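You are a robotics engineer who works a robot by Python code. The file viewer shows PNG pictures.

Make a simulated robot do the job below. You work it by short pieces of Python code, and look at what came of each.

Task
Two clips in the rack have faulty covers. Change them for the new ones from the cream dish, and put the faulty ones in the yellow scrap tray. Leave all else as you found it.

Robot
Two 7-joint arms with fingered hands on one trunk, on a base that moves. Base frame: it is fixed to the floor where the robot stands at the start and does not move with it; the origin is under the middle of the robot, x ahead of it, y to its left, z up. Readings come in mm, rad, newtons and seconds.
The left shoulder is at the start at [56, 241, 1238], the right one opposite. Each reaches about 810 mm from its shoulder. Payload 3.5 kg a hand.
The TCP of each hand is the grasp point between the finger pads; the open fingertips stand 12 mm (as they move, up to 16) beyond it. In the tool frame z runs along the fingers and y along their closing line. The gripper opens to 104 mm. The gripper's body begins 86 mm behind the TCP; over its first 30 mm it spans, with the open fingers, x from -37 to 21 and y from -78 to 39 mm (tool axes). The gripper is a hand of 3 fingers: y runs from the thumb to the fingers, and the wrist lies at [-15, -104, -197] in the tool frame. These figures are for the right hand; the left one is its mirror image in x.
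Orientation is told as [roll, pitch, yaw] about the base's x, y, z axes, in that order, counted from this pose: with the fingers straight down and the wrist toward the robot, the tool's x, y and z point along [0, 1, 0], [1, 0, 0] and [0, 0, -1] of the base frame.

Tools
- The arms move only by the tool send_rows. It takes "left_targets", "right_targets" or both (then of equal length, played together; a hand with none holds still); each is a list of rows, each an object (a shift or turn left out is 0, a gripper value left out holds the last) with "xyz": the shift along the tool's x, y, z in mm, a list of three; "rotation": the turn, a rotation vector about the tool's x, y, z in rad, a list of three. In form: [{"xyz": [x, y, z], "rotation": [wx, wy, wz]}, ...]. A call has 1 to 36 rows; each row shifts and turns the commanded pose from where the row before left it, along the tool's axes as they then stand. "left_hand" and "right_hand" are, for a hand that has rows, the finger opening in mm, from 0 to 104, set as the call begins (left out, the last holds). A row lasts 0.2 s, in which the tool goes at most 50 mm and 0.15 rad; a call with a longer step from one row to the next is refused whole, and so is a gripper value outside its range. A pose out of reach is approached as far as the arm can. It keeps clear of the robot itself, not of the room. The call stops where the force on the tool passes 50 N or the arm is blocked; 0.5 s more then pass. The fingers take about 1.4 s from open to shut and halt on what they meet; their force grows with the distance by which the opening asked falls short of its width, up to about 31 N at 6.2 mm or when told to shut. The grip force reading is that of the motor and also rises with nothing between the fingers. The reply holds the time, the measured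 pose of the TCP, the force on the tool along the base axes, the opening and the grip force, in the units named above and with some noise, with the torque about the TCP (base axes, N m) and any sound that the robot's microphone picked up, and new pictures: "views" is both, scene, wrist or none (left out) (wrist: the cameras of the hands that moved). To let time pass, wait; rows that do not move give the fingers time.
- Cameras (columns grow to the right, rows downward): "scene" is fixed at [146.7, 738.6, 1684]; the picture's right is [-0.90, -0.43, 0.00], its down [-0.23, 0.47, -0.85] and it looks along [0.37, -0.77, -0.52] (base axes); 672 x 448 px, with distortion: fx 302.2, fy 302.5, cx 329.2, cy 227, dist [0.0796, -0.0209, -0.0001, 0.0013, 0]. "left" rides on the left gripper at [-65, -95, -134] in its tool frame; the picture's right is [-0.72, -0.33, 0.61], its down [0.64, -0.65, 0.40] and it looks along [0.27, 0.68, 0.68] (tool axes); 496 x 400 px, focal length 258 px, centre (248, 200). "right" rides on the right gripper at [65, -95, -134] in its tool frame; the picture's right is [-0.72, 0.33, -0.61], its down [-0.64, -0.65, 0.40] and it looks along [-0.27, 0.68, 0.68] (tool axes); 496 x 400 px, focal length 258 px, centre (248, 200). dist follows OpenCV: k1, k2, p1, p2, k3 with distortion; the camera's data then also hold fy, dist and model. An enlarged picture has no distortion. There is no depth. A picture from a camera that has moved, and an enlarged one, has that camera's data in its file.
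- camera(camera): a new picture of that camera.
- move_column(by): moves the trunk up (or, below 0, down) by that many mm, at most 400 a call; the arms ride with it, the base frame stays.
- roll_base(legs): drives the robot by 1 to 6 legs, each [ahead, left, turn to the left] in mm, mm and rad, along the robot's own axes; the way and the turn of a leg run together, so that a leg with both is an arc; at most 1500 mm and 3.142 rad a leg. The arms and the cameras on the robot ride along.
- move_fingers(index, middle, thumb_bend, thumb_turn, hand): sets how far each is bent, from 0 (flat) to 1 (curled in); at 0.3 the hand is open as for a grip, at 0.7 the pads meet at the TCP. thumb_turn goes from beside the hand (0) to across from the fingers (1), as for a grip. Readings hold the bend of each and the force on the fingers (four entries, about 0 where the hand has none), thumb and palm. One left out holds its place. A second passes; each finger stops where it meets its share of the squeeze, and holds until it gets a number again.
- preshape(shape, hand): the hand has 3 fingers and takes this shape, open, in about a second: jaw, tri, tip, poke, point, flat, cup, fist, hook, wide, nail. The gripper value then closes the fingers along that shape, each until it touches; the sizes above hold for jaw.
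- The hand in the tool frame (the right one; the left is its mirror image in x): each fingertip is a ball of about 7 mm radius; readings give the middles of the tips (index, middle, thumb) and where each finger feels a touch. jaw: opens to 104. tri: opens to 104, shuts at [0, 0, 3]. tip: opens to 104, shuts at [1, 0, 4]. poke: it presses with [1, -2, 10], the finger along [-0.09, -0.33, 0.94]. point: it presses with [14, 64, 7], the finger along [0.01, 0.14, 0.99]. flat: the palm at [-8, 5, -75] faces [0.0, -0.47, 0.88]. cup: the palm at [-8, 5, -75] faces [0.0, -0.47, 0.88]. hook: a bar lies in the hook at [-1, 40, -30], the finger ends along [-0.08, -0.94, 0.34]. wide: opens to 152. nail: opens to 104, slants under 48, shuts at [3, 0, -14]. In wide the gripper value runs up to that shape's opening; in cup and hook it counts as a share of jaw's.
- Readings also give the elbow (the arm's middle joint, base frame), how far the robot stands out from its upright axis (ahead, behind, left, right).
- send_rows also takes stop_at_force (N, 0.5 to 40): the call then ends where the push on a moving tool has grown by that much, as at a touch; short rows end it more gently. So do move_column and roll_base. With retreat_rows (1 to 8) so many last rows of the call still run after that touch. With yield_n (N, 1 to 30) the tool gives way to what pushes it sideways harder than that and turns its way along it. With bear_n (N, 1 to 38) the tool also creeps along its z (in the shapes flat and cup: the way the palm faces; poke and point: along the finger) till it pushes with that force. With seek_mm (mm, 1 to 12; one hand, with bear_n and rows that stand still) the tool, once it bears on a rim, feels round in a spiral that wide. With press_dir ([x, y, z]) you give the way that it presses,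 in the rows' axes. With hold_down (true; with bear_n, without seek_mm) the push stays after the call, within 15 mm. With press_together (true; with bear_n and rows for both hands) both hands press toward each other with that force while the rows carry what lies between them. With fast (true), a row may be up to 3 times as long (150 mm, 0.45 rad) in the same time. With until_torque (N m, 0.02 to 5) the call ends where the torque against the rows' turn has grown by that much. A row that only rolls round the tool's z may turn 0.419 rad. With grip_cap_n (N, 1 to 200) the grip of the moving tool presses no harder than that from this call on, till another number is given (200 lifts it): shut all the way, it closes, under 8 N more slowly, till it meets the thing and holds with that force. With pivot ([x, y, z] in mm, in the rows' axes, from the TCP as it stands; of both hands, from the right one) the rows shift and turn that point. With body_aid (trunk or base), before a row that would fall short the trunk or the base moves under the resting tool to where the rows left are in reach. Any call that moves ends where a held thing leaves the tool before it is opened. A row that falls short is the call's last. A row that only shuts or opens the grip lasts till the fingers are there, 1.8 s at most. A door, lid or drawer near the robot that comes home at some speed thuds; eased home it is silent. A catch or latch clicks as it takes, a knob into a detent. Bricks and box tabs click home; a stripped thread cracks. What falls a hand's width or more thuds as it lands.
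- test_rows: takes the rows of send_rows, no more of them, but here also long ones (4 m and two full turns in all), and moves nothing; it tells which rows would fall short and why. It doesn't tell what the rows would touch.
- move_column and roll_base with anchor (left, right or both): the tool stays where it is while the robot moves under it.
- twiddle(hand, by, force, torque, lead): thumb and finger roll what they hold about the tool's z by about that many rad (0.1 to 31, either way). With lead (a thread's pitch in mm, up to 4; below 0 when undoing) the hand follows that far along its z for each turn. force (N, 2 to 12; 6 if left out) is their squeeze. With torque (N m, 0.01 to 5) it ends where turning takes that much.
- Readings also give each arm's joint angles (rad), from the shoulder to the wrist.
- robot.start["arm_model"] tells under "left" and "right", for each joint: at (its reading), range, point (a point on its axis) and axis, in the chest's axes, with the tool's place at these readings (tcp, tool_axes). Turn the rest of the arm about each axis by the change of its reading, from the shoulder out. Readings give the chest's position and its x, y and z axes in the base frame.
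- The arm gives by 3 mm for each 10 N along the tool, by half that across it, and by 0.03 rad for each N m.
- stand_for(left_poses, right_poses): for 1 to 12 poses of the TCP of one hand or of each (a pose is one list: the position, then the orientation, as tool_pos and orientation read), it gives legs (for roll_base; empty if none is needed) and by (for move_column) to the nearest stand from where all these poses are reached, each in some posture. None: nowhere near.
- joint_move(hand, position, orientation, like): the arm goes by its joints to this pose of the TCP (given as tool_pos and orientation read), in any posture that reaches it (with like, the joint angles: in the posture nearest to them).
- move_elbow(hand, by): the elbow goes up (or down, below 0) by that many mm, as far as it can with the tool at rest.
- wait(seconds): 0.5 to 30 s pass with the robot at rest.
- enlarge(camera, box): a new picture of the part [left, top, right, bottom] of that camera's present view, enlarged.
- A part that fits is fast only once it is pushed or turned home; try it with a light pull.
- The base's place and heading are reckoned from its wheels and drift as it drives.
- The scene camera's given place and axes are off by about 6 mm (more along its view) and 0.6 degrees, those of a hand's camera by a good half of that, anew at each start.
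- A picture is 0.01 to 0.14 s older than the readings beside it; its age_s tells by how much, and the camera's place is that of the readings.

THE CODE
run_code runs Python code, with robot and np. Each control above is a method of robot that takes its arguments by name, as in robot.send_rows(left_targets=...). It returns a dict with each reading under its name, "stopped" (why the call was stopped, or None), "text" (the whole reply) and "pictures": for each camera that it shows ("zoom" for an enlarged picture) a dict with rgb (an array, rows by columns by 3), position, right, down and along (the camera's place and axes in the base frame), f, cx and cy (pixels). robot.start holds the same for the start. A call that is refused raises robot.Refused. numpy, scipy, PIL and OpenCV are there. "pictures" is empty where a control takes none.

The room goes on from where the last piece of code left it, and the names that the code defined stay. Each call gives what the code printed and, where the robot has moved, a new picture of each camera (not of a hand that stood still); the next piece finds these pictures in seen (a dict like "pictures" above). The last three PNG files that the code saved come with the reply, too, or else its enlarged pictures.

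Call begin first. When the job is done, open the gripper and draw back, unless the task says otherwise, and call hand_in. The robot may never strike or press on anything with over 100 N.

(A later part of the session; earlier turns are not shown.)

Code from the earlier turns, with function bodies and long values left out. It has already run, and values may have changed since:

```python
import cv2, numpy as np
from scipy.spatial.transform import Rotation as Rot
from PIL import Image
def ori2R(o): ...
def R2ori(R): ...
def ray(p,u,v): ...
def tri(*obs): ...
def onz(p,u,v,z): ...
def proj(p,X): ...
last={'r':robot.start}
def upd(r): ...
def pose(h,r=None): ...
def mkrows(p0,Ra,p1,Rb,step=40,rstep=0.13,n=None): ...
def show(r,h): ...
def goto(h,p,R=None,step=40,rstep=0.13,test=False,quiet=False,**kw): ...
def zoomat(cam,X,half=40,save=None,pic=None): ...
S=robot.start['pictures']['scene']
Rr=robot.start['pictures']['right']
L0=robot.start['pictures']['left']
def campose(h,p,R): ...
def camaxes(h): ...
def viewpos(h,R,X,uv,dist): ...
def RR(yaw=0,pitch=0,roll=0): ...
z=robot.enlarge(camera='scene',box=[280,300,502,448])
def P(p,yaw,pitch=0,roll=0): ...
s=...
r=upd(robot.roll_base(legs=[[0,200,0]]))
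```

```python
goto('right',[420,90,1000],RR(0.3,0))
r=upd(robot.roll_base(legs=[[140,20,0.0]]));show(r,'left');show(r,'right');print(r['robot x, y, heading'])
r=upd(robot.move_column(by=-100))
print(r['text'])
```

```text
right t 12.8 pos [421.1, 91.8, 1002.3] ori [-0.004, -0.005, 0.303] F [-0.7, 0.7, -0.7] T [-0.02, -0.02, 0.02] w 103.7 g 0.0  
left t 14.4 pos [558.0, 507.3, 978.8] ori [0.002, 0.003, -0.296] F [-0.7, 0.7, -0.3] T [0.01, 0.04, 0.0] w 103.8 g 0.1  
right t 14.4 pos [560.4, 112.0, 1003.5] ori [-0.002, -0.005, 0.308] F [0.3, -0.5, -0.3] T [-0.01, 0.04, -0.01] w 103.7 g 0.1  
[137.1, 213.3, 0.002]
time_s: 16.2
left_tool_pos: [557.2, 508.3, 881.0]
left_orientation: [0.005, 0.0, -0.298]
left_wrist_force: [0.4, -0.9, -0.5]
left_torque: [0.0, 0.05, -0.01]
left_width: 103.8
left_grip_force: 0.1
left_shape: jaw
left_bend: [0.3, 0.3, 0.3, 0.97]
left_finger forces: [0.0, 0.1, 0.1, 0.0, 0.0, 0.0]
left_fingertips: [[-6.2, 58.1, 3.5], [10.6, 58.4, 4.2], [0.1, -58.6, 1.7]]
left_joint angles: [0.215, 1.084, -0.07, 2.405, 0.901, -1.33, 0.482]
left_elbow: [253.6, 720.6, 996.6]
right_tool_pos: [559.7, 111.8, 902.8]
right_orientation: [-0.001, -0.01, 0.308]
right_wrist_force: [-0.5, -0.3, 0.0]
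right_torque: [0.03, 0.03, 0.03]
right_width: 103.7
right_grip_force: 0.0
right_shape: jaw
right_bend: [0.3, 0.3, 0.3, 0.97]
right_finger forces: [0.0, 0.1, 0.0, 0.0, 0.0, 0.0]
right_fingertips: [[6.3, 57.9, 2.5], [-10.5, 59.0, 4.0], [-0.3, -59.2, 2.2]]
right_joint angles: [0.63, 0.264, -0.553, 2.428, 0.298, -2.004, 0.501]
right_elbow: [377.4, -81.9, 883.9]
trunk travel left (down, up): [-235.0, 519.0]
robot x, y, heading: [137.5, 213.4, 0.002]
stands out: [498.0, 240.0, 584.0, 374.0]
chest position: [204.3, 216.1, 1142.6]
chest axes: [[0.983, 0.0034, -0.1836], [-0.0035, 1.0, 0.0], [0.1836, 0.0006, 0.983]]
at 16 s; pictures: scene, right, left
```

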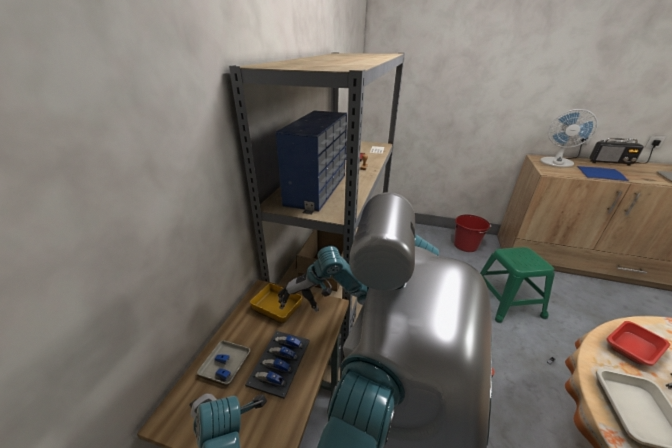

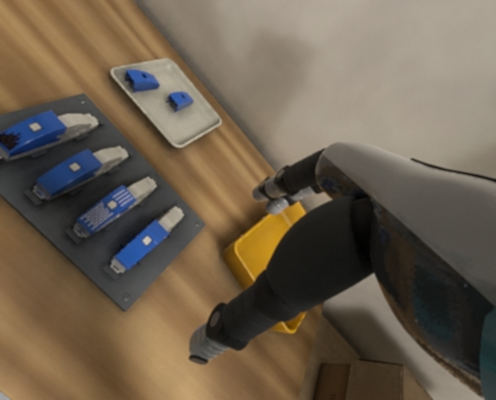

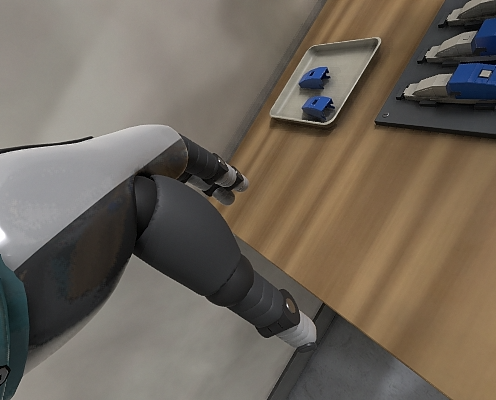

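```python
for p,y in [([550,296,778],-1.44),([561,204,778],-1.44),([748,306,770],-1.5),([708,346,770],-1.3),([550,296,778],1.7),([561,204,778],1.7),([715,30,840],0)]:
    print(p,y);goto('left',p,RR(y),test=True,rstep=0.14)
```

```text
[550, 296, 778] -1.44
every row is in reach
left fingertips at the last pose, as now bent (base frame): [[552.0, 237.0, 774.0], [569.0, 238.0, 773.0], [543.0, 353.0, 775.0]]
[561, 204, 778] -1.44
every row is in reach
left fingertips at the last pose, as now bent (base frame): [[563.0, 145.0, 774.0], [580.0, 146.0, 773.0], [554.0, 262.0, 775.0]]
[748, 306, 770] -1.5
every row is in reach
left fingertips at the last pose, as now bent (base frame): [[747.0, 247.0, 765.0], [764.0, 247.0, 764.0], [744.0, 364.0, 766.0]]
[708, 346, 770] -1.3
every row is in reach
left fingertips at the last pose, as now bent (base frame): [[718.0, 288.0, 765.0], [735.0, 291.0, 764.0], [693.0, 402.0, 766.0]]
[550, 296, 778] 1.7
left hand would fall short: row 13, 14, 15 (row 13: joint 6, 7 at its end (1 is at the shoulder); short by 7.0 mm and 0.07 rad; another posture of the arm reaches the last pose; with body_aid the robot looks for a place from which the rows are in reach)
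left fingertips at the last pose, as now bent (base frame): [[549.0, 353.0, 774.0], [532.0, 352.0, 773.0], [558.0, 237.0, 775.0]]
[561, 204, 778] 1.7
left hand would fall short: row 13, 14, 15 (row 13: the arm would meet the other arm; short by 20.0 mm and 0.122 rad; the last pose is in reach with the trunk moved by -150.0 mm; with body_aid the robot looks for a place from which the rows are in reach)
left fingertips at the last pose, as now bent (base frame): [[560.0, 261.0, 774.0], [543.0, 260.0, 773.0], [569.0, 145.0, 775.0]]
[715, 30, 840] 0
left hand would fall short: row 11, 12, 13 (row 11: the arm would meet the other arm; short by 38.0 mm and 0.017 rad; the last pose is in reach with the trunk moved by -100.0 mm; with body_aid the robot looks for a place from which the rows are in reach)
left fingertips at the last pose, as now bent (base frame): [[774.0, 23.0, 836.0], [775.0, 40.0, 835.0], [657.0, 29.0, 837.0]]
at 16 s; pictures: scene
```

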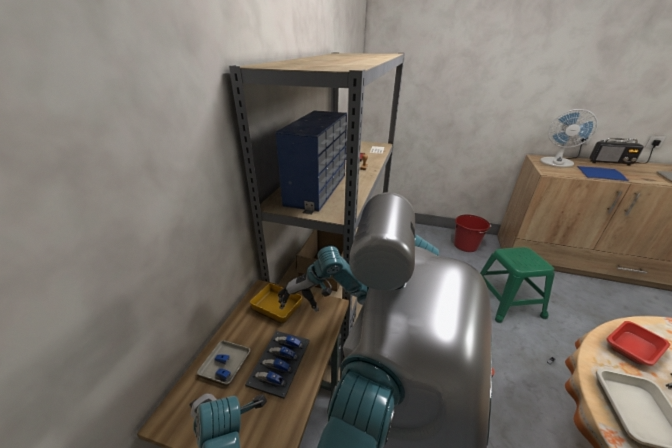

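```python
views=[]
def snap(cam,X,half=40,save=None,tag=''):
    p=robot.camera(camera=cam)['pictures'][cam]
    z=zoomat(cam,X,half,save,pic=p)
    z['tag']=tag; z['cam']=cam
    views.append(z); print('view',len(views)-1,tag,'cam at',z['position'])
    return z
R=RR(-1.48,-0.6)
p=viewpos('left',R,[560,297,780],(335,205),235);print(p)
goto('left',[600,400,880],RR(-1.0,-0.2))
goto('left',p+[0,0,40],R)
r=goto('left',p,R,stop_at_force=5)
b1=snap('left',[562,297,780],50,'a1.png')
b2=snap('left',[562,305,778],33,'a2.png')
```

```text
view dir [ 0.12 -0.91 -0.4 ] in tool [-56.54  29.8   64.94]
[610.75 363.14 816.77]
left t 18.3 pos [599.8, 399.4, 877.8] ori [-0.007, -0.203, -0.998] F [-0.6, -0.4, 0.3] T [0.03, -0.01, 0.02] w 103.8 g 0.2  
left t 19.7 pos [611.7, 363.8, 855.8] ori [-0.001, -0.599, -1.484] F [-0.7, -0.3, 0.7] T [0.02, -0.04, -0.02] w 103.8 g 0.1  
left t 21.9 pos [607.9, 363.2, 818.7] ori [0.0, -0.595, -1.471] F [-0.1, 0.9, -0.3] T [-0.04, 0.01, -0.02] w 103.8 g 0.1  
view 0  cam at [527.7 508.1 875.2]
view 1  cam at [527.7 508.1 875.2]
at 22 s; pictures: scene, left, a1.png, a2.png
```

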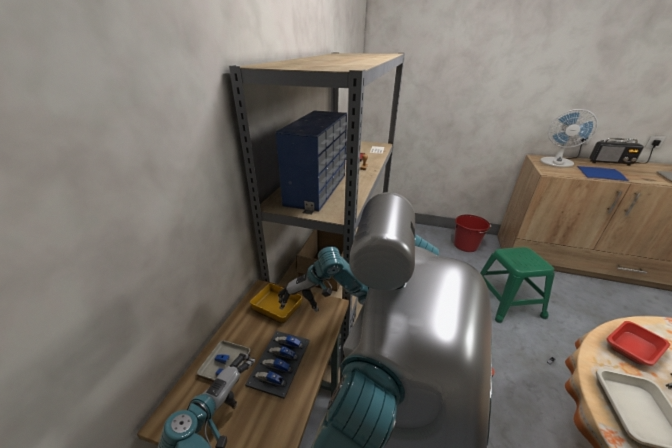

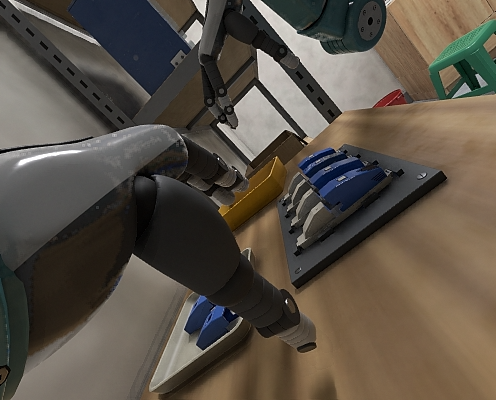

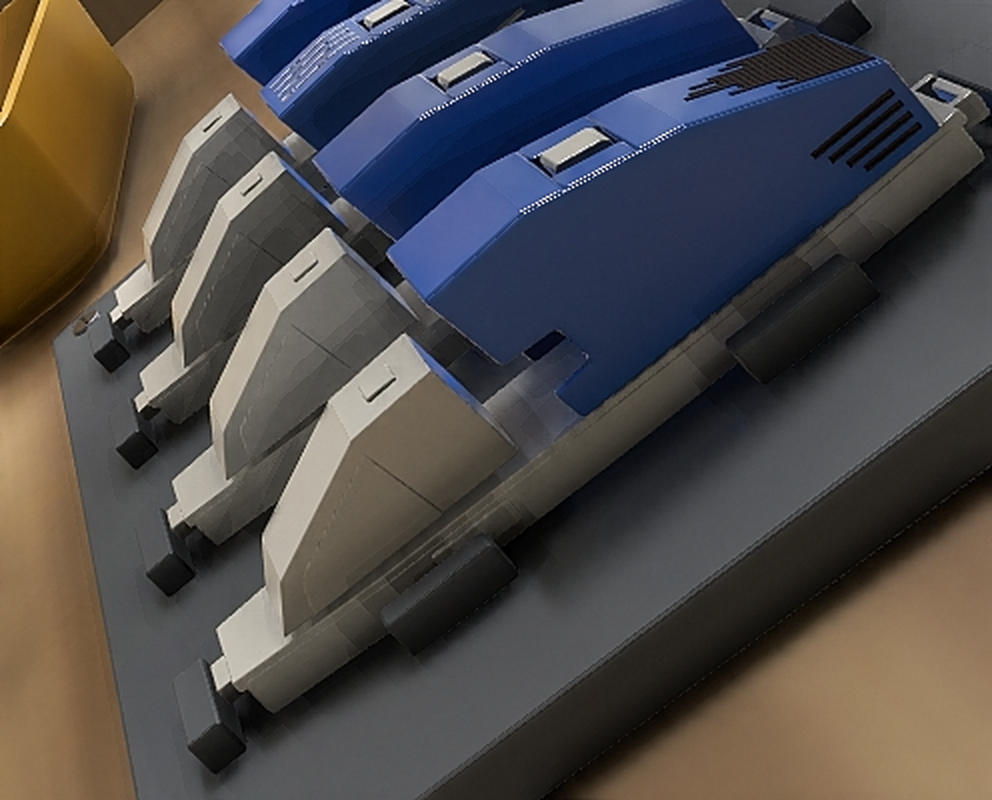

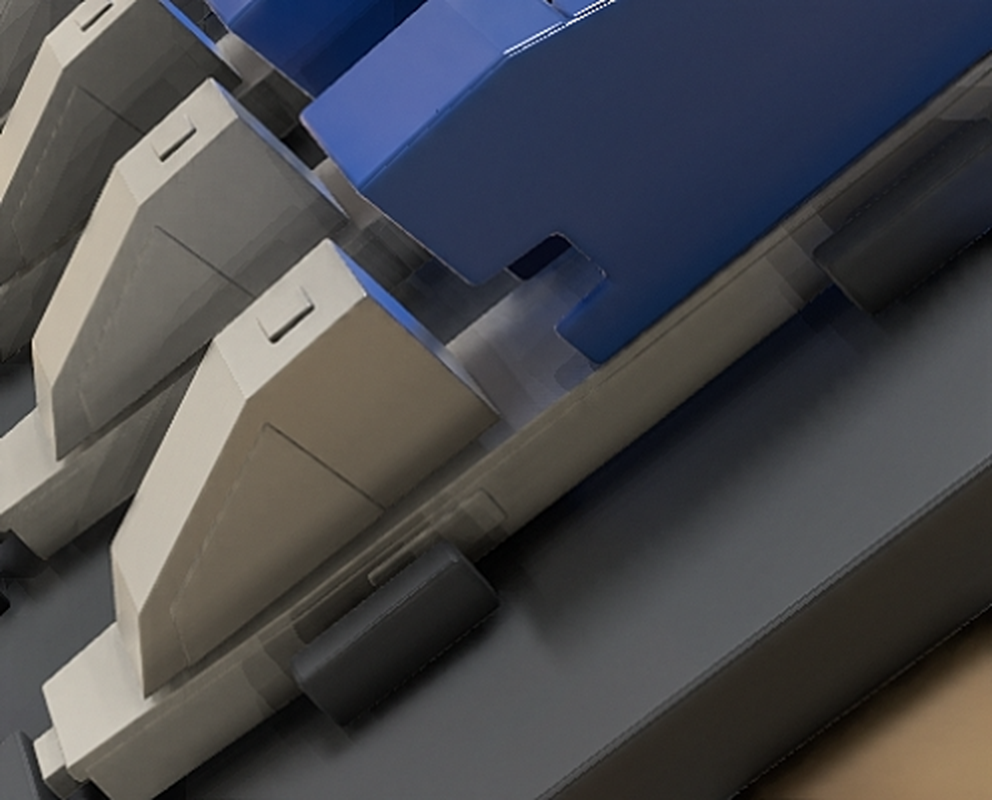

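```python
posts=[np.array([550,295,792.]),np.array([556,249.5,792.]),np.array([562,204,792.]),np.array([568,158.5,792.])]
cal=[]
def calview(h,R,uv=(325,200),dist=240,X=[558,262,790],minz=835):
    p=viewpos(h,R,X,uv,dist)
    print('tcp',p)
    assert p[2]>minz
    r=goto(h,p,R)
    robot.wait(seconds=0.5)
    rr=upd(robot.wait(seconds=0.5))
    z=snap(h,X,66)
    z['tp']=np.array(rr[h+'_tool_pos']);z['to']=np.array(rr[h+'_orientation'])
    cal.append(z)
    return z
goto('left',[610,365,860],RR(-1.48,-0.4))
calview('left',RR(-1.44,0),dist=240)
calview('left',RR(-1.44,0.3),dist=240)
calview('left',RR(-0.7,0.1),dist=240)
im=np.hstack([c['rgb'] for c in cal]);Image.fromarray(im).save('a1.png')
```

```text
left t 22.9 pos [611.7, 365.4, 860.7] ori [0.0, -0.402, -1.479] F [0.4, 0.5, -0.4] T [0.01, 0.0, -0.02] w 103.8 g 0.0  
view dir [ 0.12 -0.55 -0.83] in tool [-52.7   39.74  64.23]
tcp [605.07 308.27 854.23]
left t 24.7 pos [605.0, 308.0, 854.9] ori [0.007, -0.003, -1.442] F [0.3, -0.5, -0.7] T [0.0, 0.0, 0.01] w 103.8 g 0.1  
view 2  cam at [528.1 391.2 988.4]
view dir [ 0.09 -0.28 -0.95] in tool [-52.7   39.74  64.23]
tcp [607.78 287.69 863.1 ]
left t 26.8 pos [608.7, 288.4, 860.2] ori [-0.003, 0.309, -1.445] F [-0.1, -0.3, -0.2] T [0.01, 0.0, -0.01] w 103.8 g 0.0  
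view 3  cam at [ 538.2  330.1 1017.7]
view dir [ 0.4  -0.27 -0.88] in tool [-52.7   39.74  64.23]
tcp [566.62 323.65 857.88]
left t 29.3 pos [567.9, 323.4, 857.9] ori [0.0, 0.1, -0.697] F [0.5, 0.5, -0.3] T [0.03, -0.02, -0.01] w 103.8 g 0.0  
view 4  cam at [ 463.9  325.  1001.8]
at 30 s; pictures: scene, left, a1.png
```

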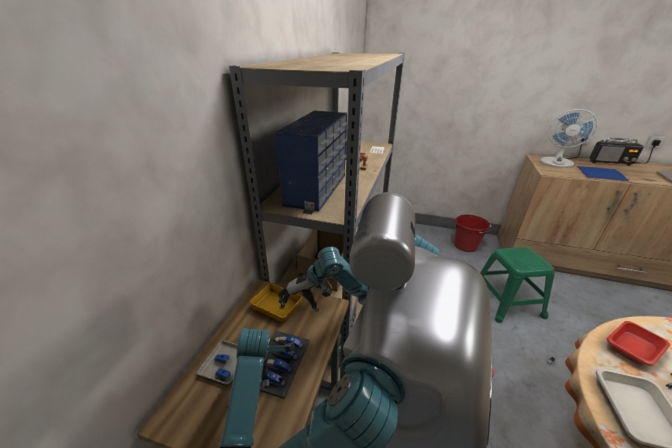

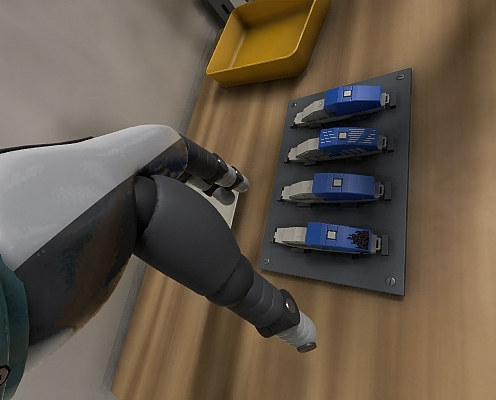

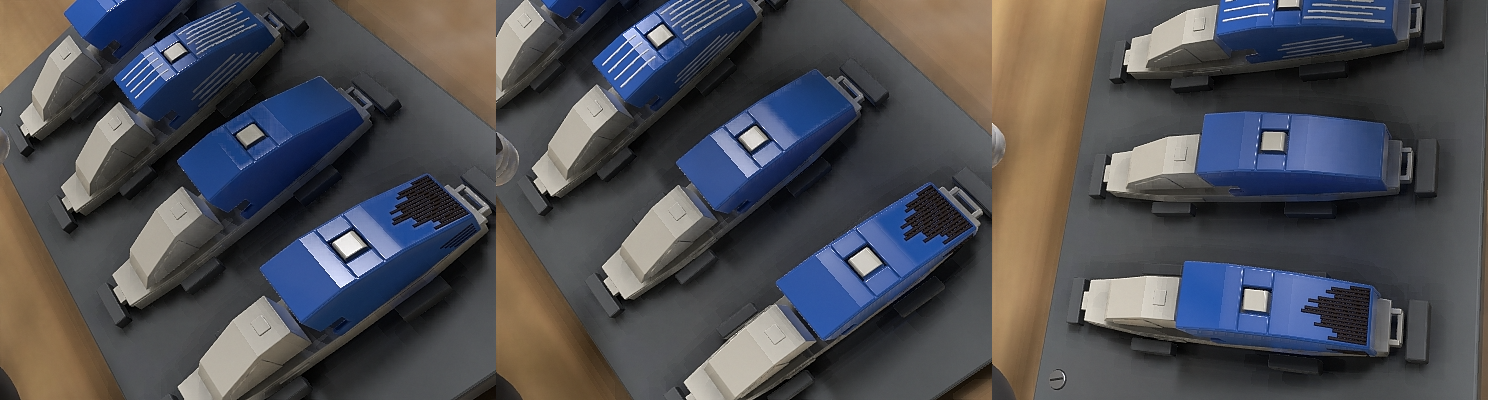

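```python
calview('left',RR(0.0,0.1),dist=240)
calview('left',RR(-0.7,-0.3),dist=260)
calview('left',RR(-1.44,-0.1),dist=240)
calview('left',RR(-2.1,0.15),dist=240)
im=np.vstack([np.hstack([c['rgb'] for c in cal[3:5]]),np.hstack([c['rgb'] for c in cal[5:7]])]);Image.fromarray(im).save('a1.png')
```

```text
view dir [ 0.48  0.05 -0.88] in tool [-52.7   39.74  64.23]
tcp [524.87 314.7  857.88]
left t 32.0 pos [524.5, 315.5, 858.2] ori [0.0, 0.097, 0.004] F [-0.7, 0.0, 0.4] T [-0.01, -0.02, 0.01] w 103.8 g 0.0  
view 5  cam at [ 443.2  250.5 1002.2]
view dir [ 0.63 -0.46 -0.62] in tool [-51.68  50.96  80.75]
tcp [535.8  348.26 852.08]
left t 33.8 pos [529.8, 326.2, 853.9] ori [-0.032, -0.04, -0.249] F [-0.2, -0.4, 0.3] T [0.01, -0.01, 0.03] w 103.8 g 0.0  
   >> left hand out of reach, approached as far as the arm can: row 3 (row 3: joint 4 at its end (1 is at the shoulder); short by 3.0 mm and 0.052 rad)
view 6  cam at [417.7 291.2 987.1]
view dir [ 0.13 -0.63 -0.77] in tool [-52.7   39.74  64.23]
tcp [604.26 314.43 849.94]
left t 37.2 pos [605.9, 315.6, 850.8] ori [-0.004, -0.104, -1.443] F [0.0, -0.7, -0.5] T [-0.01, 0.01, 0.0] w 103.8 g 0.0  
view 7  cam at [528.1 413.6 974.4]
view dir [-0.17 -0.4  -0.9 ] in tool [-52.7   39.74  64.23]
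tcp [618.48 261.02 859.45]
left t 39.9 pos [618.8, 259.2, 859.3] ori [-0.002, 0.153, -2.104] F [0.0, -0.5, -0.7] T [-0.05, -0.03, 0.0] w 103.8 g 0.0  
view 8  cam at [ 599.   355.6 1007.6]
at 41 s; pictures: scene, left, a1.png
```

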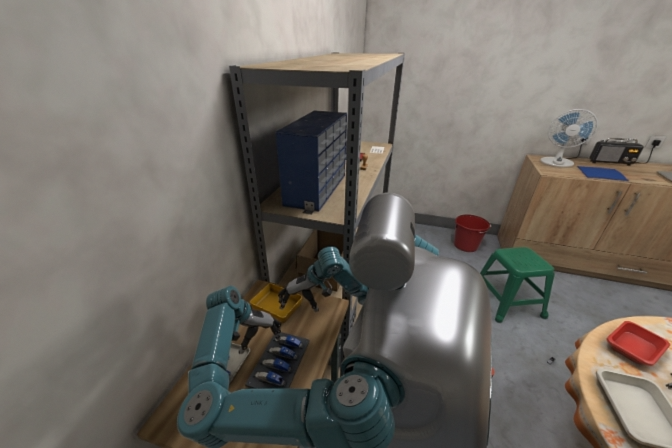

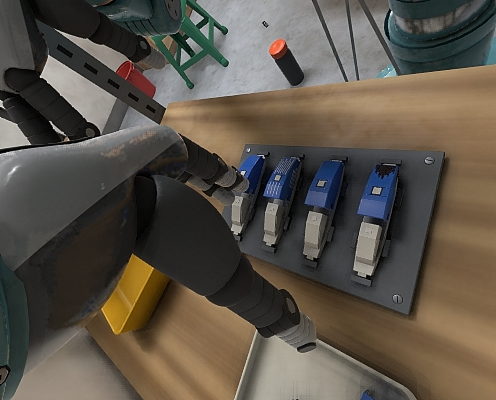

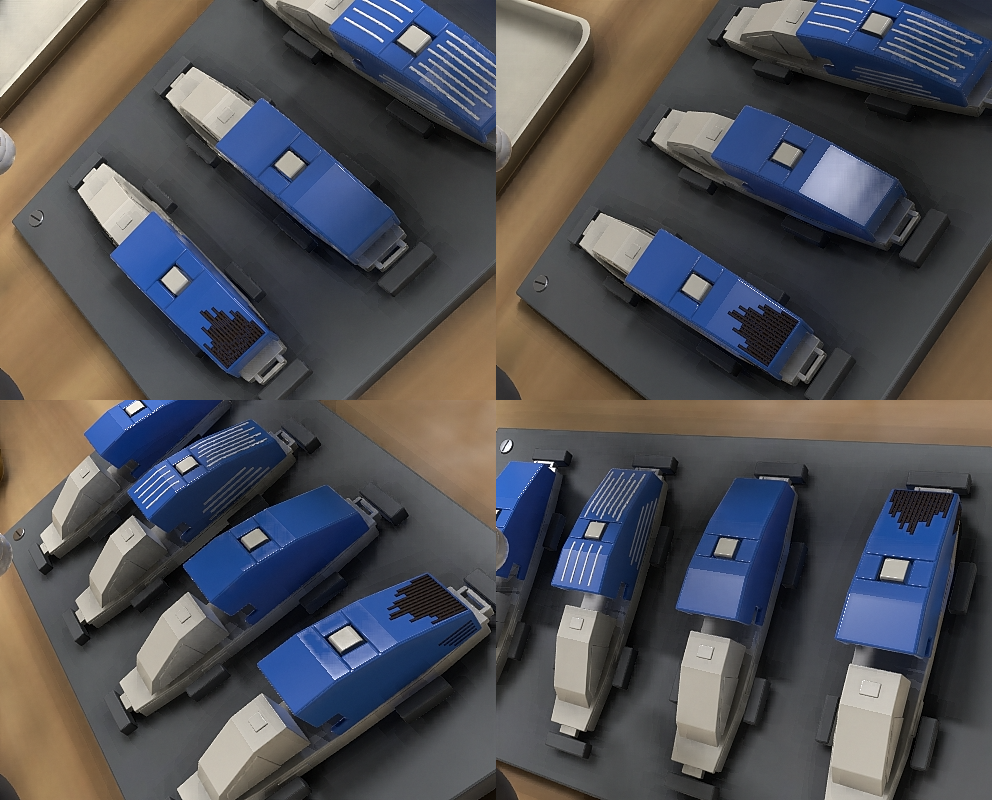

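```python
from scipy.optimize import least_squares
guess=[[(349,245),(249,135),(176,52)],[(369,261),(256,138),(163,36)],[(264,301),(281,141),None],[(175,280),(290,165),(415,40)],[(200,287),(291,155),(382,25)],[(344,239),(254,140),(187,65)],[(398,170),(230,147),(99,130)]]
def blob(img,uv,rad=22):
    im=img.astype(float)
    m=((im[...,0]>120)&(im[...,0]>=im[...,2]-3)).astype(np.uint8)
    m=cv2.morphologyEx(m,cv2.MORPH_OPEN,np.ones((5,5),np.uint8))
    n,lab,st,c=cv2.connectedComponentsWithStats(m)
    l=lab[uv[1],uv[0]]
    if l==0 or st[l,4]>1200: return None
    return c[l]+0.5,st[l,4]
obs=[]
for i,(c,g) in enumerate(zip(cal,guess)):
    for j,uv in enumerate(g):
        if uv is None: continue
        b=blob(c['rgb'],uv)
        print(i,j,uv,b)
        if b is not None: obs.append((i,j,b[0]))
def corr(p,x):
    q=dict(p);Rc=np.array([p['right'],p['down'],p['along']]).T
    Rn=Rc@Rot.from_rotvec(x[3:6]).as_matrix()
    q['position']=np.array(p['position'])+Rc@x[:3];q['right'],q['down'],q['along']=Rn.T
    return q
def res(x,w=1):
    out=[]
    for i,j,uv in obs:
        out+=list((proj(corr(cal[i],x),x[6+3*j:9+3*j])-uv)/1.0)
    out+=list(x[:3]/3.5*w)+list(x[3:6]/0.006*w)
    return np.array(out)
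x0=np.r_[np.zeros(6),np.concatenate(posts[:3])]
s0=least_squares(lambda x:res(x,1000),x0);print('nocal',s0.x[6:].reshape(3,3),np.std(s0.fun[:-6]))
s=least_squares(res,x0);print(s.x[:3],s.x[3:6]*1000,s.x[6:].reshape(3,3),np.std(s.fun[:-6]));print(s.fun[:-6].reshape(-1,2).T)
print(np.sqrt(np.diag(np.linalg.inv(s.jac.T@s.jac))))
print(cal[0]['f'],cal[0]['right'].tolist())
```

```text
0 0 (349, 245) (array([349.33, 244.08]), np.int32(463))
0 1 (249, 135) (array([250.02, 134.47]), np.int32(289))
0 2 (176, 52) (array([175.08,  51.47]), np.int32(191))
1 0 (369, 261) (array([369.37, 261.46]), np.int32(483))
1 1 (256, 138) (array([257.49, 137.78]), np.int32(340))
1 2 (163, 36) (array([164.28,  35.23]), np.int32(275))
2 0 (264, 301) (array([263.42, 300.04]), np.int32(480))
2 1 (281, 141) (array([281.13, 141.06]), np.int32(385))
3 0 (175, 280) (array([174.51, 280.25]), np.int32(373))
3 1 (290, 165) (array([289.78, 164.03]), np.int32(399))
3 2 (415, 40) (array([414.28,  38.72]), np.int32(476))
4 0 (200, 287) (array([199.72, 286.66]), np.int32(374))
4 1 (291, 155) (array([290.71, 154.31]), np.int32(352))
4 2 (382, 25) (array([380.63,  23.53]), np.int32(353))
5 0 (344, 239) (array([345.31, 238.37]), np.int32(443))
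5 1 (254, 140) (array([254.18, 138.41]), np.int32(251))
5 2 (187, 65) (array([186.8,  64.4]), np.int32(155))
6 0 (398, 170) (array([398.19, 169.  ]), np.int32(435))
6 1 (230, 147) (array([230.05, 146.77]), np.int32(279))
6 2 (99, 130) (array([ 98.9 , 129.71]), np.int32(196))
nocal [[541.48 294.91 800.36]
 [547.52 249.43 800.7 ]
 [553.55 204.54 800.99]] 9.480066152171759
[-4.3   5.11 -4.33] [-1.28 -3.73 -1.5 ] [[545.68 298.31 797.9 ]
 [551.93 251.91 798.01]
 [558.21 205.61 798.06]] 1.491552557068171
[[ 3.61  3.06  2.57 -1.65 -1.76 -1.74 -1.3  -0.84  2.81  2.37  1.77 -2.34 -2.15 -2.28 -0.3  -0.39 -0.41 -0.82 -0.42  0.05]
 [ 1.31  0.86  0.97  0.57  0.32  0.03  0.66  1.07 -0.05  0.34  0.54 -0.58 -0.63 -0.3  -1.9  -1.82 -1.37 -0.19  0.03  0.12]]
[1.41 1.25 3.2  0.01 0.   0.01 0.31 0.55 0.62 0.18 0.22 0.65 0.37 0.82 0.72]
779.9 [-0.7502, 0.2307, -0.6196]
at 41 s; pictures: none, as the robot has not moved
```

```python
XL=s.x[:6].copy(); PP=s.x[6:].reshape(3,3).copy()
def C(p): return corr(p,XL)
th=np.arctan2(PP[2,0]-PP[0,0],-(PP[2,1]-PP[0,1]));print(th,np.degrees(th))
ax=np.array([np.cos(th),np.sin(th),0]);ay=np.array([-np.sin(th),np.cos(th),0]);az=np.array([0,0,1.])
def rect(p,O,e1,e2,r1,r2,sc=10,grid=10):
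    a=np.arange(r1[0],r1[1],1/sc);b=np.arange(r2[1],r2[0],-1/sc)
    A,B=np.meshgrid(a,b)
    X=np.array(O)+A[...,None]*e1+B[...,None]*e2-p['position']
    z=X@p['along'];u=p['cx']+p['f']*(X@p['right'])/z-0.5;v=p['cy']+p['f']*(X@p['down'])/z-0.5
    im=cv2.remap(p['rgb'],u.astype(np.float32),v.astype(np.float32),cv2.INTER_CUBIC)
    im=np.ascontiguousarray(im)
    if grid:
        ov=im.copy()
        for g in range(int(np.ceil(r1[0]/grid))*grid,int(r1[1]),grid):
            x=int((g-r1[0])*sc);cv2.line(ov,(x,0),(x,im.shape[0]),(0,255,0) if g else (255,0,0),1);cv2.putText(im,str(g),(x+2,12),0,0.4,(255,255,0),1);cv2.putText(ov,str(g),(x+2,12),0,0.4,(255,255,0),1)
        for g in range(int(np.ceil(r2[0]/grid))*grid,int(r2[1]),grid):
            y=int((r2[1]-g)*sc);cv2.line(ov,(0,y),(im.shape[1],y),(0,255,0) if g else (255,0,0),1);cv2.putText(im,str(g),(2,y-2),0,0.4,(255,255,0),1);cv2.putText(ov,str(g),(2,y-2),0,0.4,(255,255,0),1)
        im=cv2.addWeighted(im,0.55,ov,0.45,0)
    return im
im1=rect(C(cal[1]),PP[0],ax,ay,(-50,70),(-25,25))
im2=rect(C(views[0]),PP[0]+ay*10,ax,az,(-50,70),(-45,10))
Image.fromarray(np.vstack([im1,im2])).save('a1.png')
z=robot.enlarge(camera='left',box=[190,140,340,370])['pictures']['zoom']
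p_,R_=pose('left');im=z['rgb'].copy()
for t in last['r']['left_fingertips']:
    X=p_+R_@np.array(t)
    for q,col in [(z,(255,0,0)),(C(z),(0,255,0))]:
        u=proj(q,X);d=(X-q['position'])@q['along']
        cv2.circle(im,(int(u[0]),int(u[1])),int(7*q['f']/d),col,1)
Image.fromarray(im).resize((im.shape[1]*2,im.shape[0]*2)).save('a2.png')
```

```text
0.1343907013135312 7.7000199910685865
at 41 s; pictures: a1.png, a2.png
```

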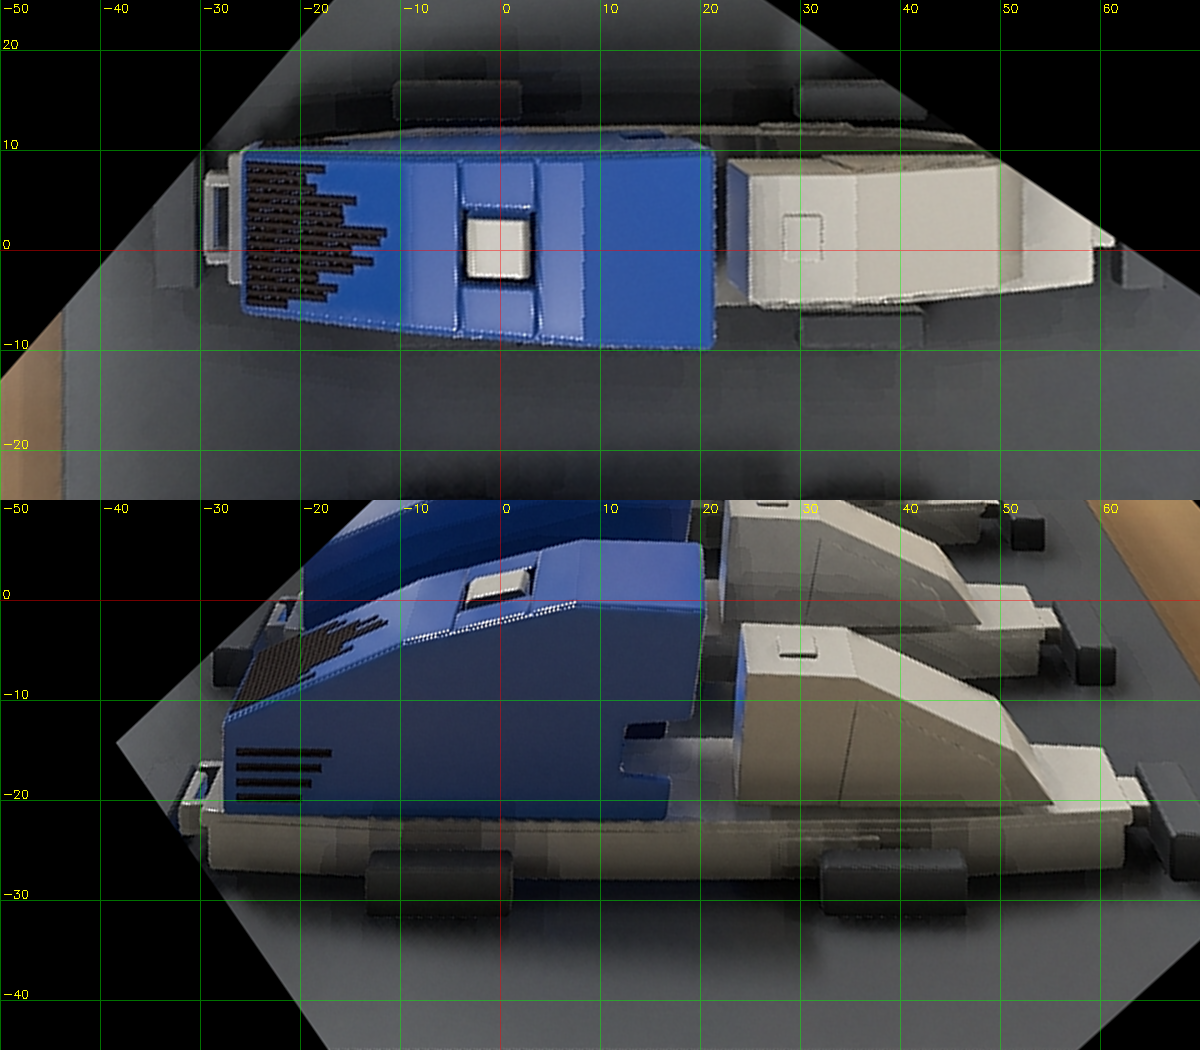

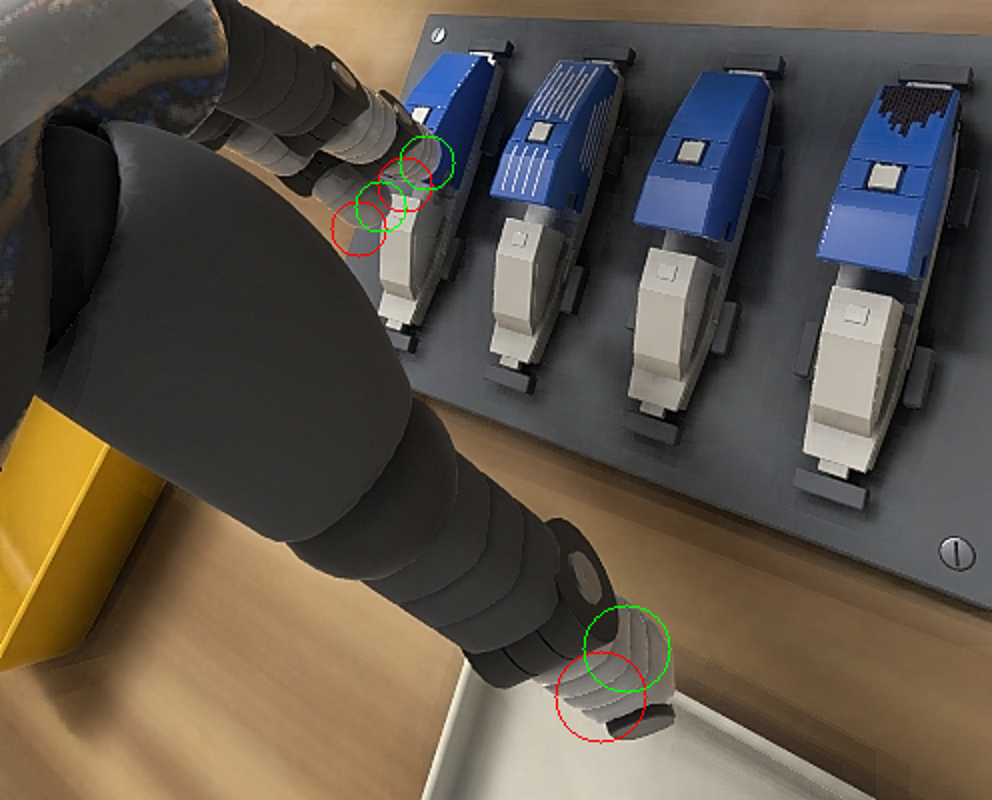

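```python
YAW=th-np.pi/2
RG=RR(YAW)
def settle(h,p,R,n=2,tol=0.4,**kw):
    for i in range(n):
        r=upd(robot.wait(seconds=0.5))
        p0,Ra=pose(h)
        e=np.array(p)-p0;er=Rot.from_matrix(Ra.T@R).as_rotvec()
        if np.linalg.norm(e)<tol and np.linalg.norm(er)<0.004: break
        goto(h,p,R,quiet=True,**kw)
    show(last['r'],h)
goto('left',PP[0]+[0,0,60],RG,left_hand=30)
goto('left',PP[0]+[0,0,25],RG)
settle('left',PP[0]+[0,0,25],RG)
print(last['r']['left_fingertips'])
z=snap('left',PP[0]+[0,0,8],60,'a1.png')
z=robot.enlarge(camera='scene',box=[230,320,320,400])['pictures']['zoom'];Image.fromarray(z['rgb']).save('a2.png')
z=snap('right',PP[0]+[0,0,8],60,'a3.png')
```

```text
left t 42.5 pos [543.4, 298.2, 858.8] ori [0.0, -0.005, -1.429] F [0.4, -0.8, -0.3] T [-0.04, -0.03, 0.0] w 31.9 g 8.5  
left t 43.2 pos [547.4, 298.3, 822.9] ori [-0.003, 0.003, -1.44] F [-0.1, 0.1, 0.0] T [-0.01, 0.01, 0.0] w 29.6 g 0.1  
left t 45.0 pos [545.7, 297.8, 822.2] ori [-0.001, -0.003, -1.436] F [0.1, 0.0, 0.4] T [0.0, -0.01, 0.04] w 29.7 g 0.1  
[[-5.9, 22.1, 3.5], [11.0, 22.1, 3.5], [-0.5, -23.1, 2.9]]
view 9  cam at [468.6 383.2 957.6]
view 10  cam at [ 450.   145.3 1035.3]
at 45 s; pictures: scene, left, a1.png, a2.png, a3.png
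```

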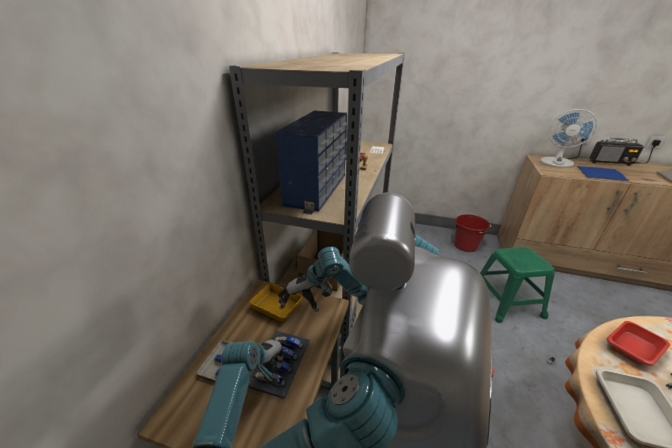

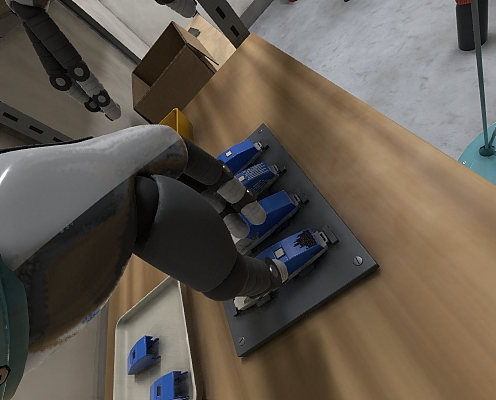

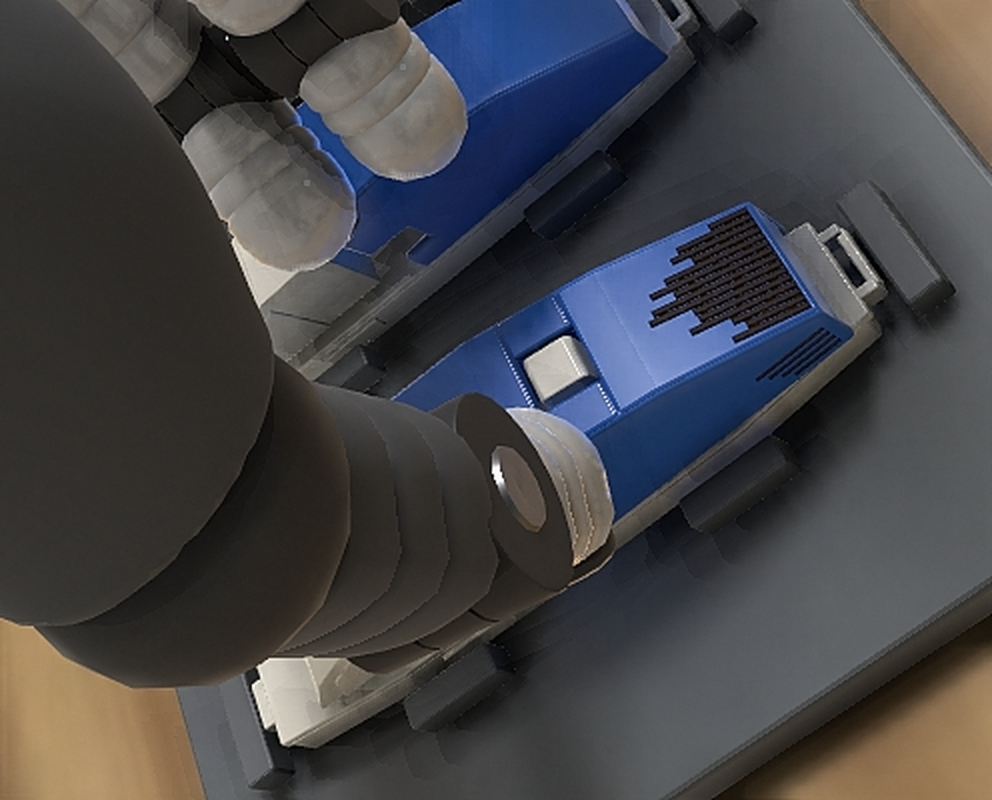

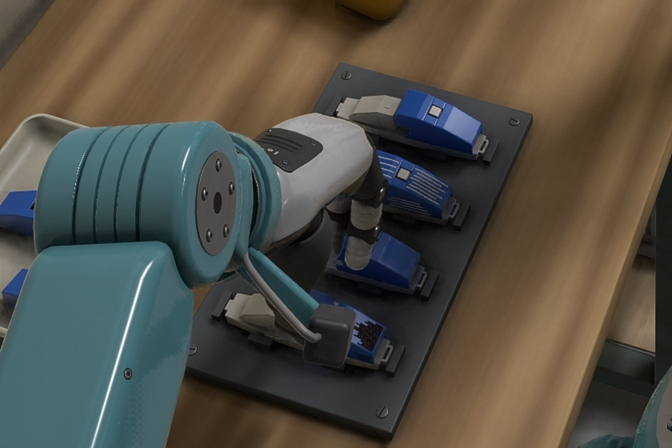

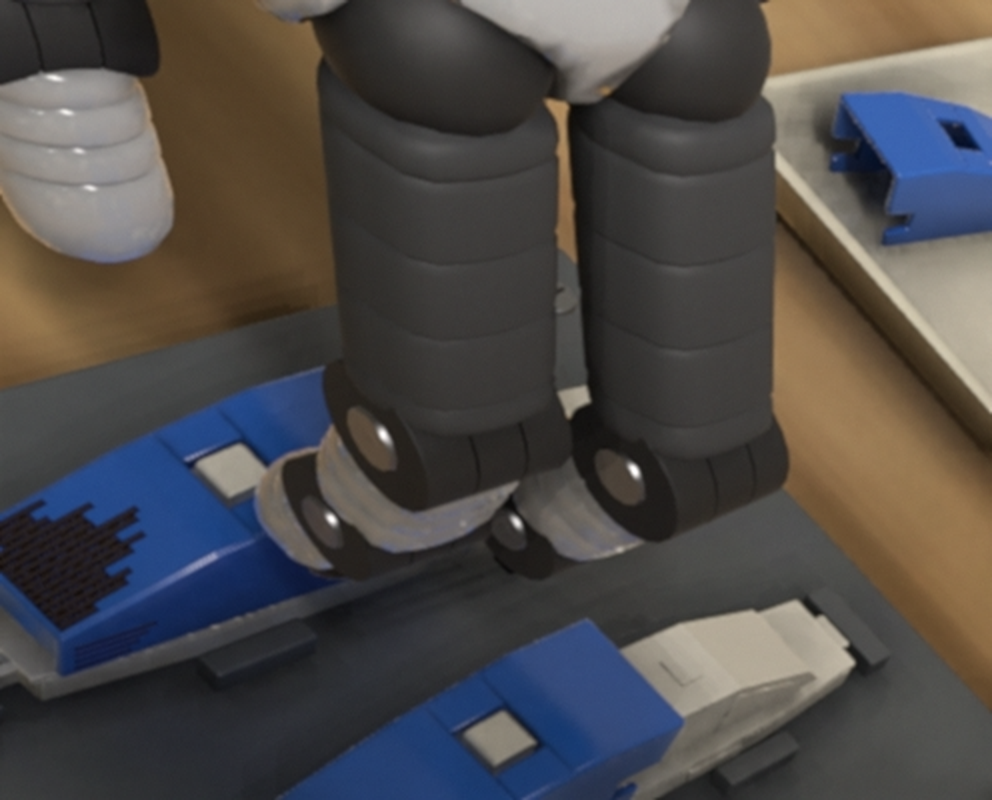

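```python
z=views[9];p_,R_=pose('left');im=cv2.resize(z['rgb'],None,fx=2,fy=2,interpolation=cv2.INTER_CUBIC)
tips9=[p_+R_@np.array(t) for t in last['r']['left_fingertips']]
for X in tips9:
    for q,col in [(z,(255,0,0)),(C(z),(0,255,0))]:
        u=proj(q,X)*2;d=(X-q['position'])@q['along']
        cv2.circle(im,(int(u[0]),int(u[1])),int(2*7*q['f']/d),col,1);print(u)
u=proj(C(z),PP[0])*2;cv2.circle(im,(int(u[0]),int(u[1])),4,(255,0,0),-1)
Image.fromarray(im).save('a1.png')
```

```text
[391.48 175.78]
[434.65 125.02]
[283.37 267.63]
[327.9  215.78]
[512.38 556.6 ]
[558.54 487.21]
at 45 s; pictures: a1.png
```

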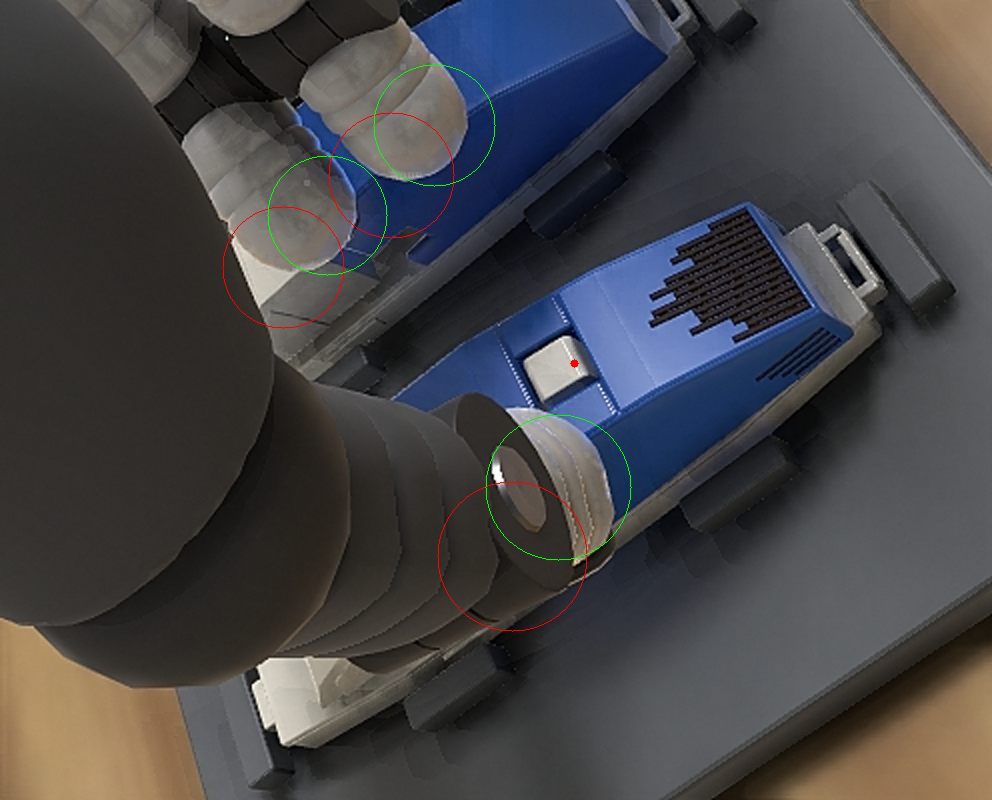

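```python
cal.append(views[9]);b=blob(views[9]['rgb'],(279,183));print(b)
obs.append((7,0,np.array([557,366])/2))
cal.append(views[0]);obs+= [(8,0,np.array([574,146])/2),(8,1,np.array([463,66])/2),(8,2,np.array([386,11])/2)]
tipobs=[(7,tips9[0],np.array([407,120])/2),(7,tips9[1],np.array([296,210])/2)]
def res2(x):
    out=[];n=len(cal)
    nu=x[15:].reshape(n,2)
    for i,j,uv in obs:
        out+=list((proj(corr(cal[i],x),x[6+3*j:9+3*j])+nu[i]*cal[i]['f']/780-uv)/0.7)
    for i,X,uv in tipobs: out+=list((proj(corr(cal[i],x),X)-uv)/3)
    out+=list(x[:3]/3.5)+list(x[3:6]/0.006)+list(x[15:]/2.0)
    return np.array(out)
x0=np.r_[s.x,np.zeros(2*len(cal))]
s2=least_squares(res2,x0);print(s2.x[:3],s2.x[3:6]*1000,s2.x[6:15].reshape(3,3));print(s2.x[15:].reshape(-1,2).T);print(s2.fun[2*len(obs):2*len(obs)+4]*3)
print(np.sqrt(np.diag(np.linalg.inv(s2.jac.T@s2.jac)))[:15], s2.cost)
```

```text
(array([277.4, 183.5]), np.int32(569))
[-0.62  5.77  2.86] [-4.18 -5.83 -8.52] [[545.79 297.24 794.8 ]
 [552.24 251.95 795.1 ]
 [558.71 206.64 795.19]]
[[-3.55  3.2   0.79 -3.    1.04 -0.69  0.9  -1.97  3.79]
 [-1.51  1.58 -0.4   0.38 -0.02  0.67  0.11 -0.37 -0.13]]
[-0.01 -0.66  0.17  1.01]
[0.77 1.07 1.27 0.   0.   0.   0.35 0.33 0.63 0.34 0.3  0.73 0.45 0.45 0.84] 15.415981053377404
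at 45 s; pictures: none, as the robot has not moved
```

```python
for i in range(4):
    r=upd(robot.wait(seconds=0.5));p=robot.camera(camera='left')['pictures']['left']
    print(r['left_tool_pos'],r['left_orientation'],r['left_wrist_force'],p['position'].tolist(),p['along'].tolist(),r['robot x, y, heading'],r['chest position'])
XL=s2.x[:6].copy();PP=s2.x[6:15].reshape(3,3).copy()
th=np.arctan2(PP[2,0]-PP[0,0],-(PP[2,1]-PP[0,1]));print(np.degrees(th))
print(onz(C(views[9]),557/2,366/2,PP[0,2]))
```

```text
[545.6, 297.7, 822.2] [-0.001, -0.003, -1.436] [-0.5, -0.1, 0.2] [468.6, 383.2, 957.6] [0.3587, -0.6438, -0.6759] [137.6, 213.4, 0.002] [206.4, 216.3, 1141.7]
[545.6, 297.7, 822.2] [-0.001, -0.003, -1.436] [-0.8, -1.3, 0.7] [468.6, 383.2, 957.6] [0.3587, -0.6437, -0.6759] [137.6, 213.4, 0.002] [206.4, 216.3, 1141.7]
[545.6, 297.8, 822.2] [-0.001, -0.003, -1.436] [0.2, 0.6, -0.1] [468.6, 383.2, 957.6] [0.3587, -0.6437, -0.676] [137.6, 213.4, 0.002] [206.4, 216.3, 1141.7]
[545.6, 297.8, 822.2] [-0.001, -0.003, -1.436] [0.1, -0.1, 0.2] [468.6, 383.2, 957.6] [0.3587, -0.6437, -0.676] [137.6, 213.4, 0.002] [206.4, 216.3, 1141.7]
8.119130281412257
[546.31 296.86 794.8 ]
at 47 s; pictures: scene
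```

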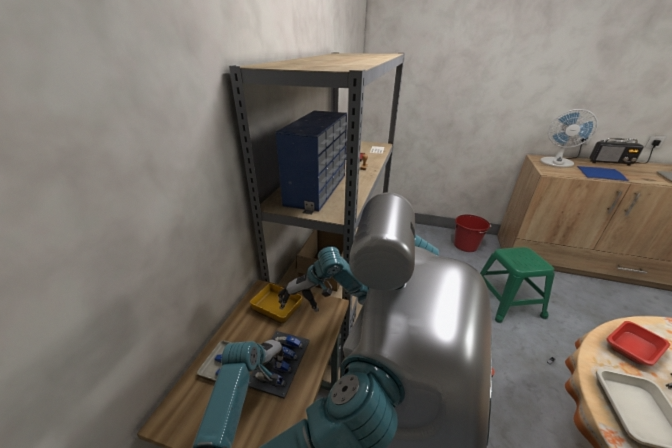

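```python
th=np.radians(7.8);ax=np.array([np.cos(th),np.sin(th),0]);ay=np.array([-np.sin(th),np.cos(th),0])
YAW=th-np.pi/2;RG=RR(YAW)
G1=np.array([546.3,297.0,787.5])+ax*0.5
r=goto('left',G1+[0,0,16],RG,step=8,stop_at_force=3,left_hand=28)
r=goto('left',G1,RG,step=3,stop_at_force=3)
print(r['left_finger forces'],r['left_fingertips'])
z=snap('left',PP[0]+[0,0,-3],55,'a1.png')
z=snap('right',PP[0]+[0,0,0],45,'a3.png')
```

```text
left t 48.2 pos [546.7, 298.0, 804.9] ori [-0.001, -0.003, -1.436] F [0.7, 0.2, -0.7] T [-0.01, -0.03, 0.01] w 27.8 g 0.1  
left t 49.7 pos [545.8, 297.4, 798.6] ori [0.002, 0.004, -1.435] F [0.1, -0.4, 2.1] T [-0.11, -0.05, 0.0] w 27.3 g 0.0 STOP stopped in row 5 (left hand): the force on the tool changed by as much as was asked; the commanded pose now lies on the row's line, as far along as the tool got
[0.0, 1.7, 0.1, 0.1, 0.0, 0.0] [[-6.6, 21.1, 3.8], [10.9, 21.1, 3.6], [0.3, -22.0, 2.8]]
view 11  cam at [468.7 382.3 933.5]
view 12  cam at [ 450.   145.2 1035.3]
at 50 s; pictures: scene, left, a1.png, a3.png
```

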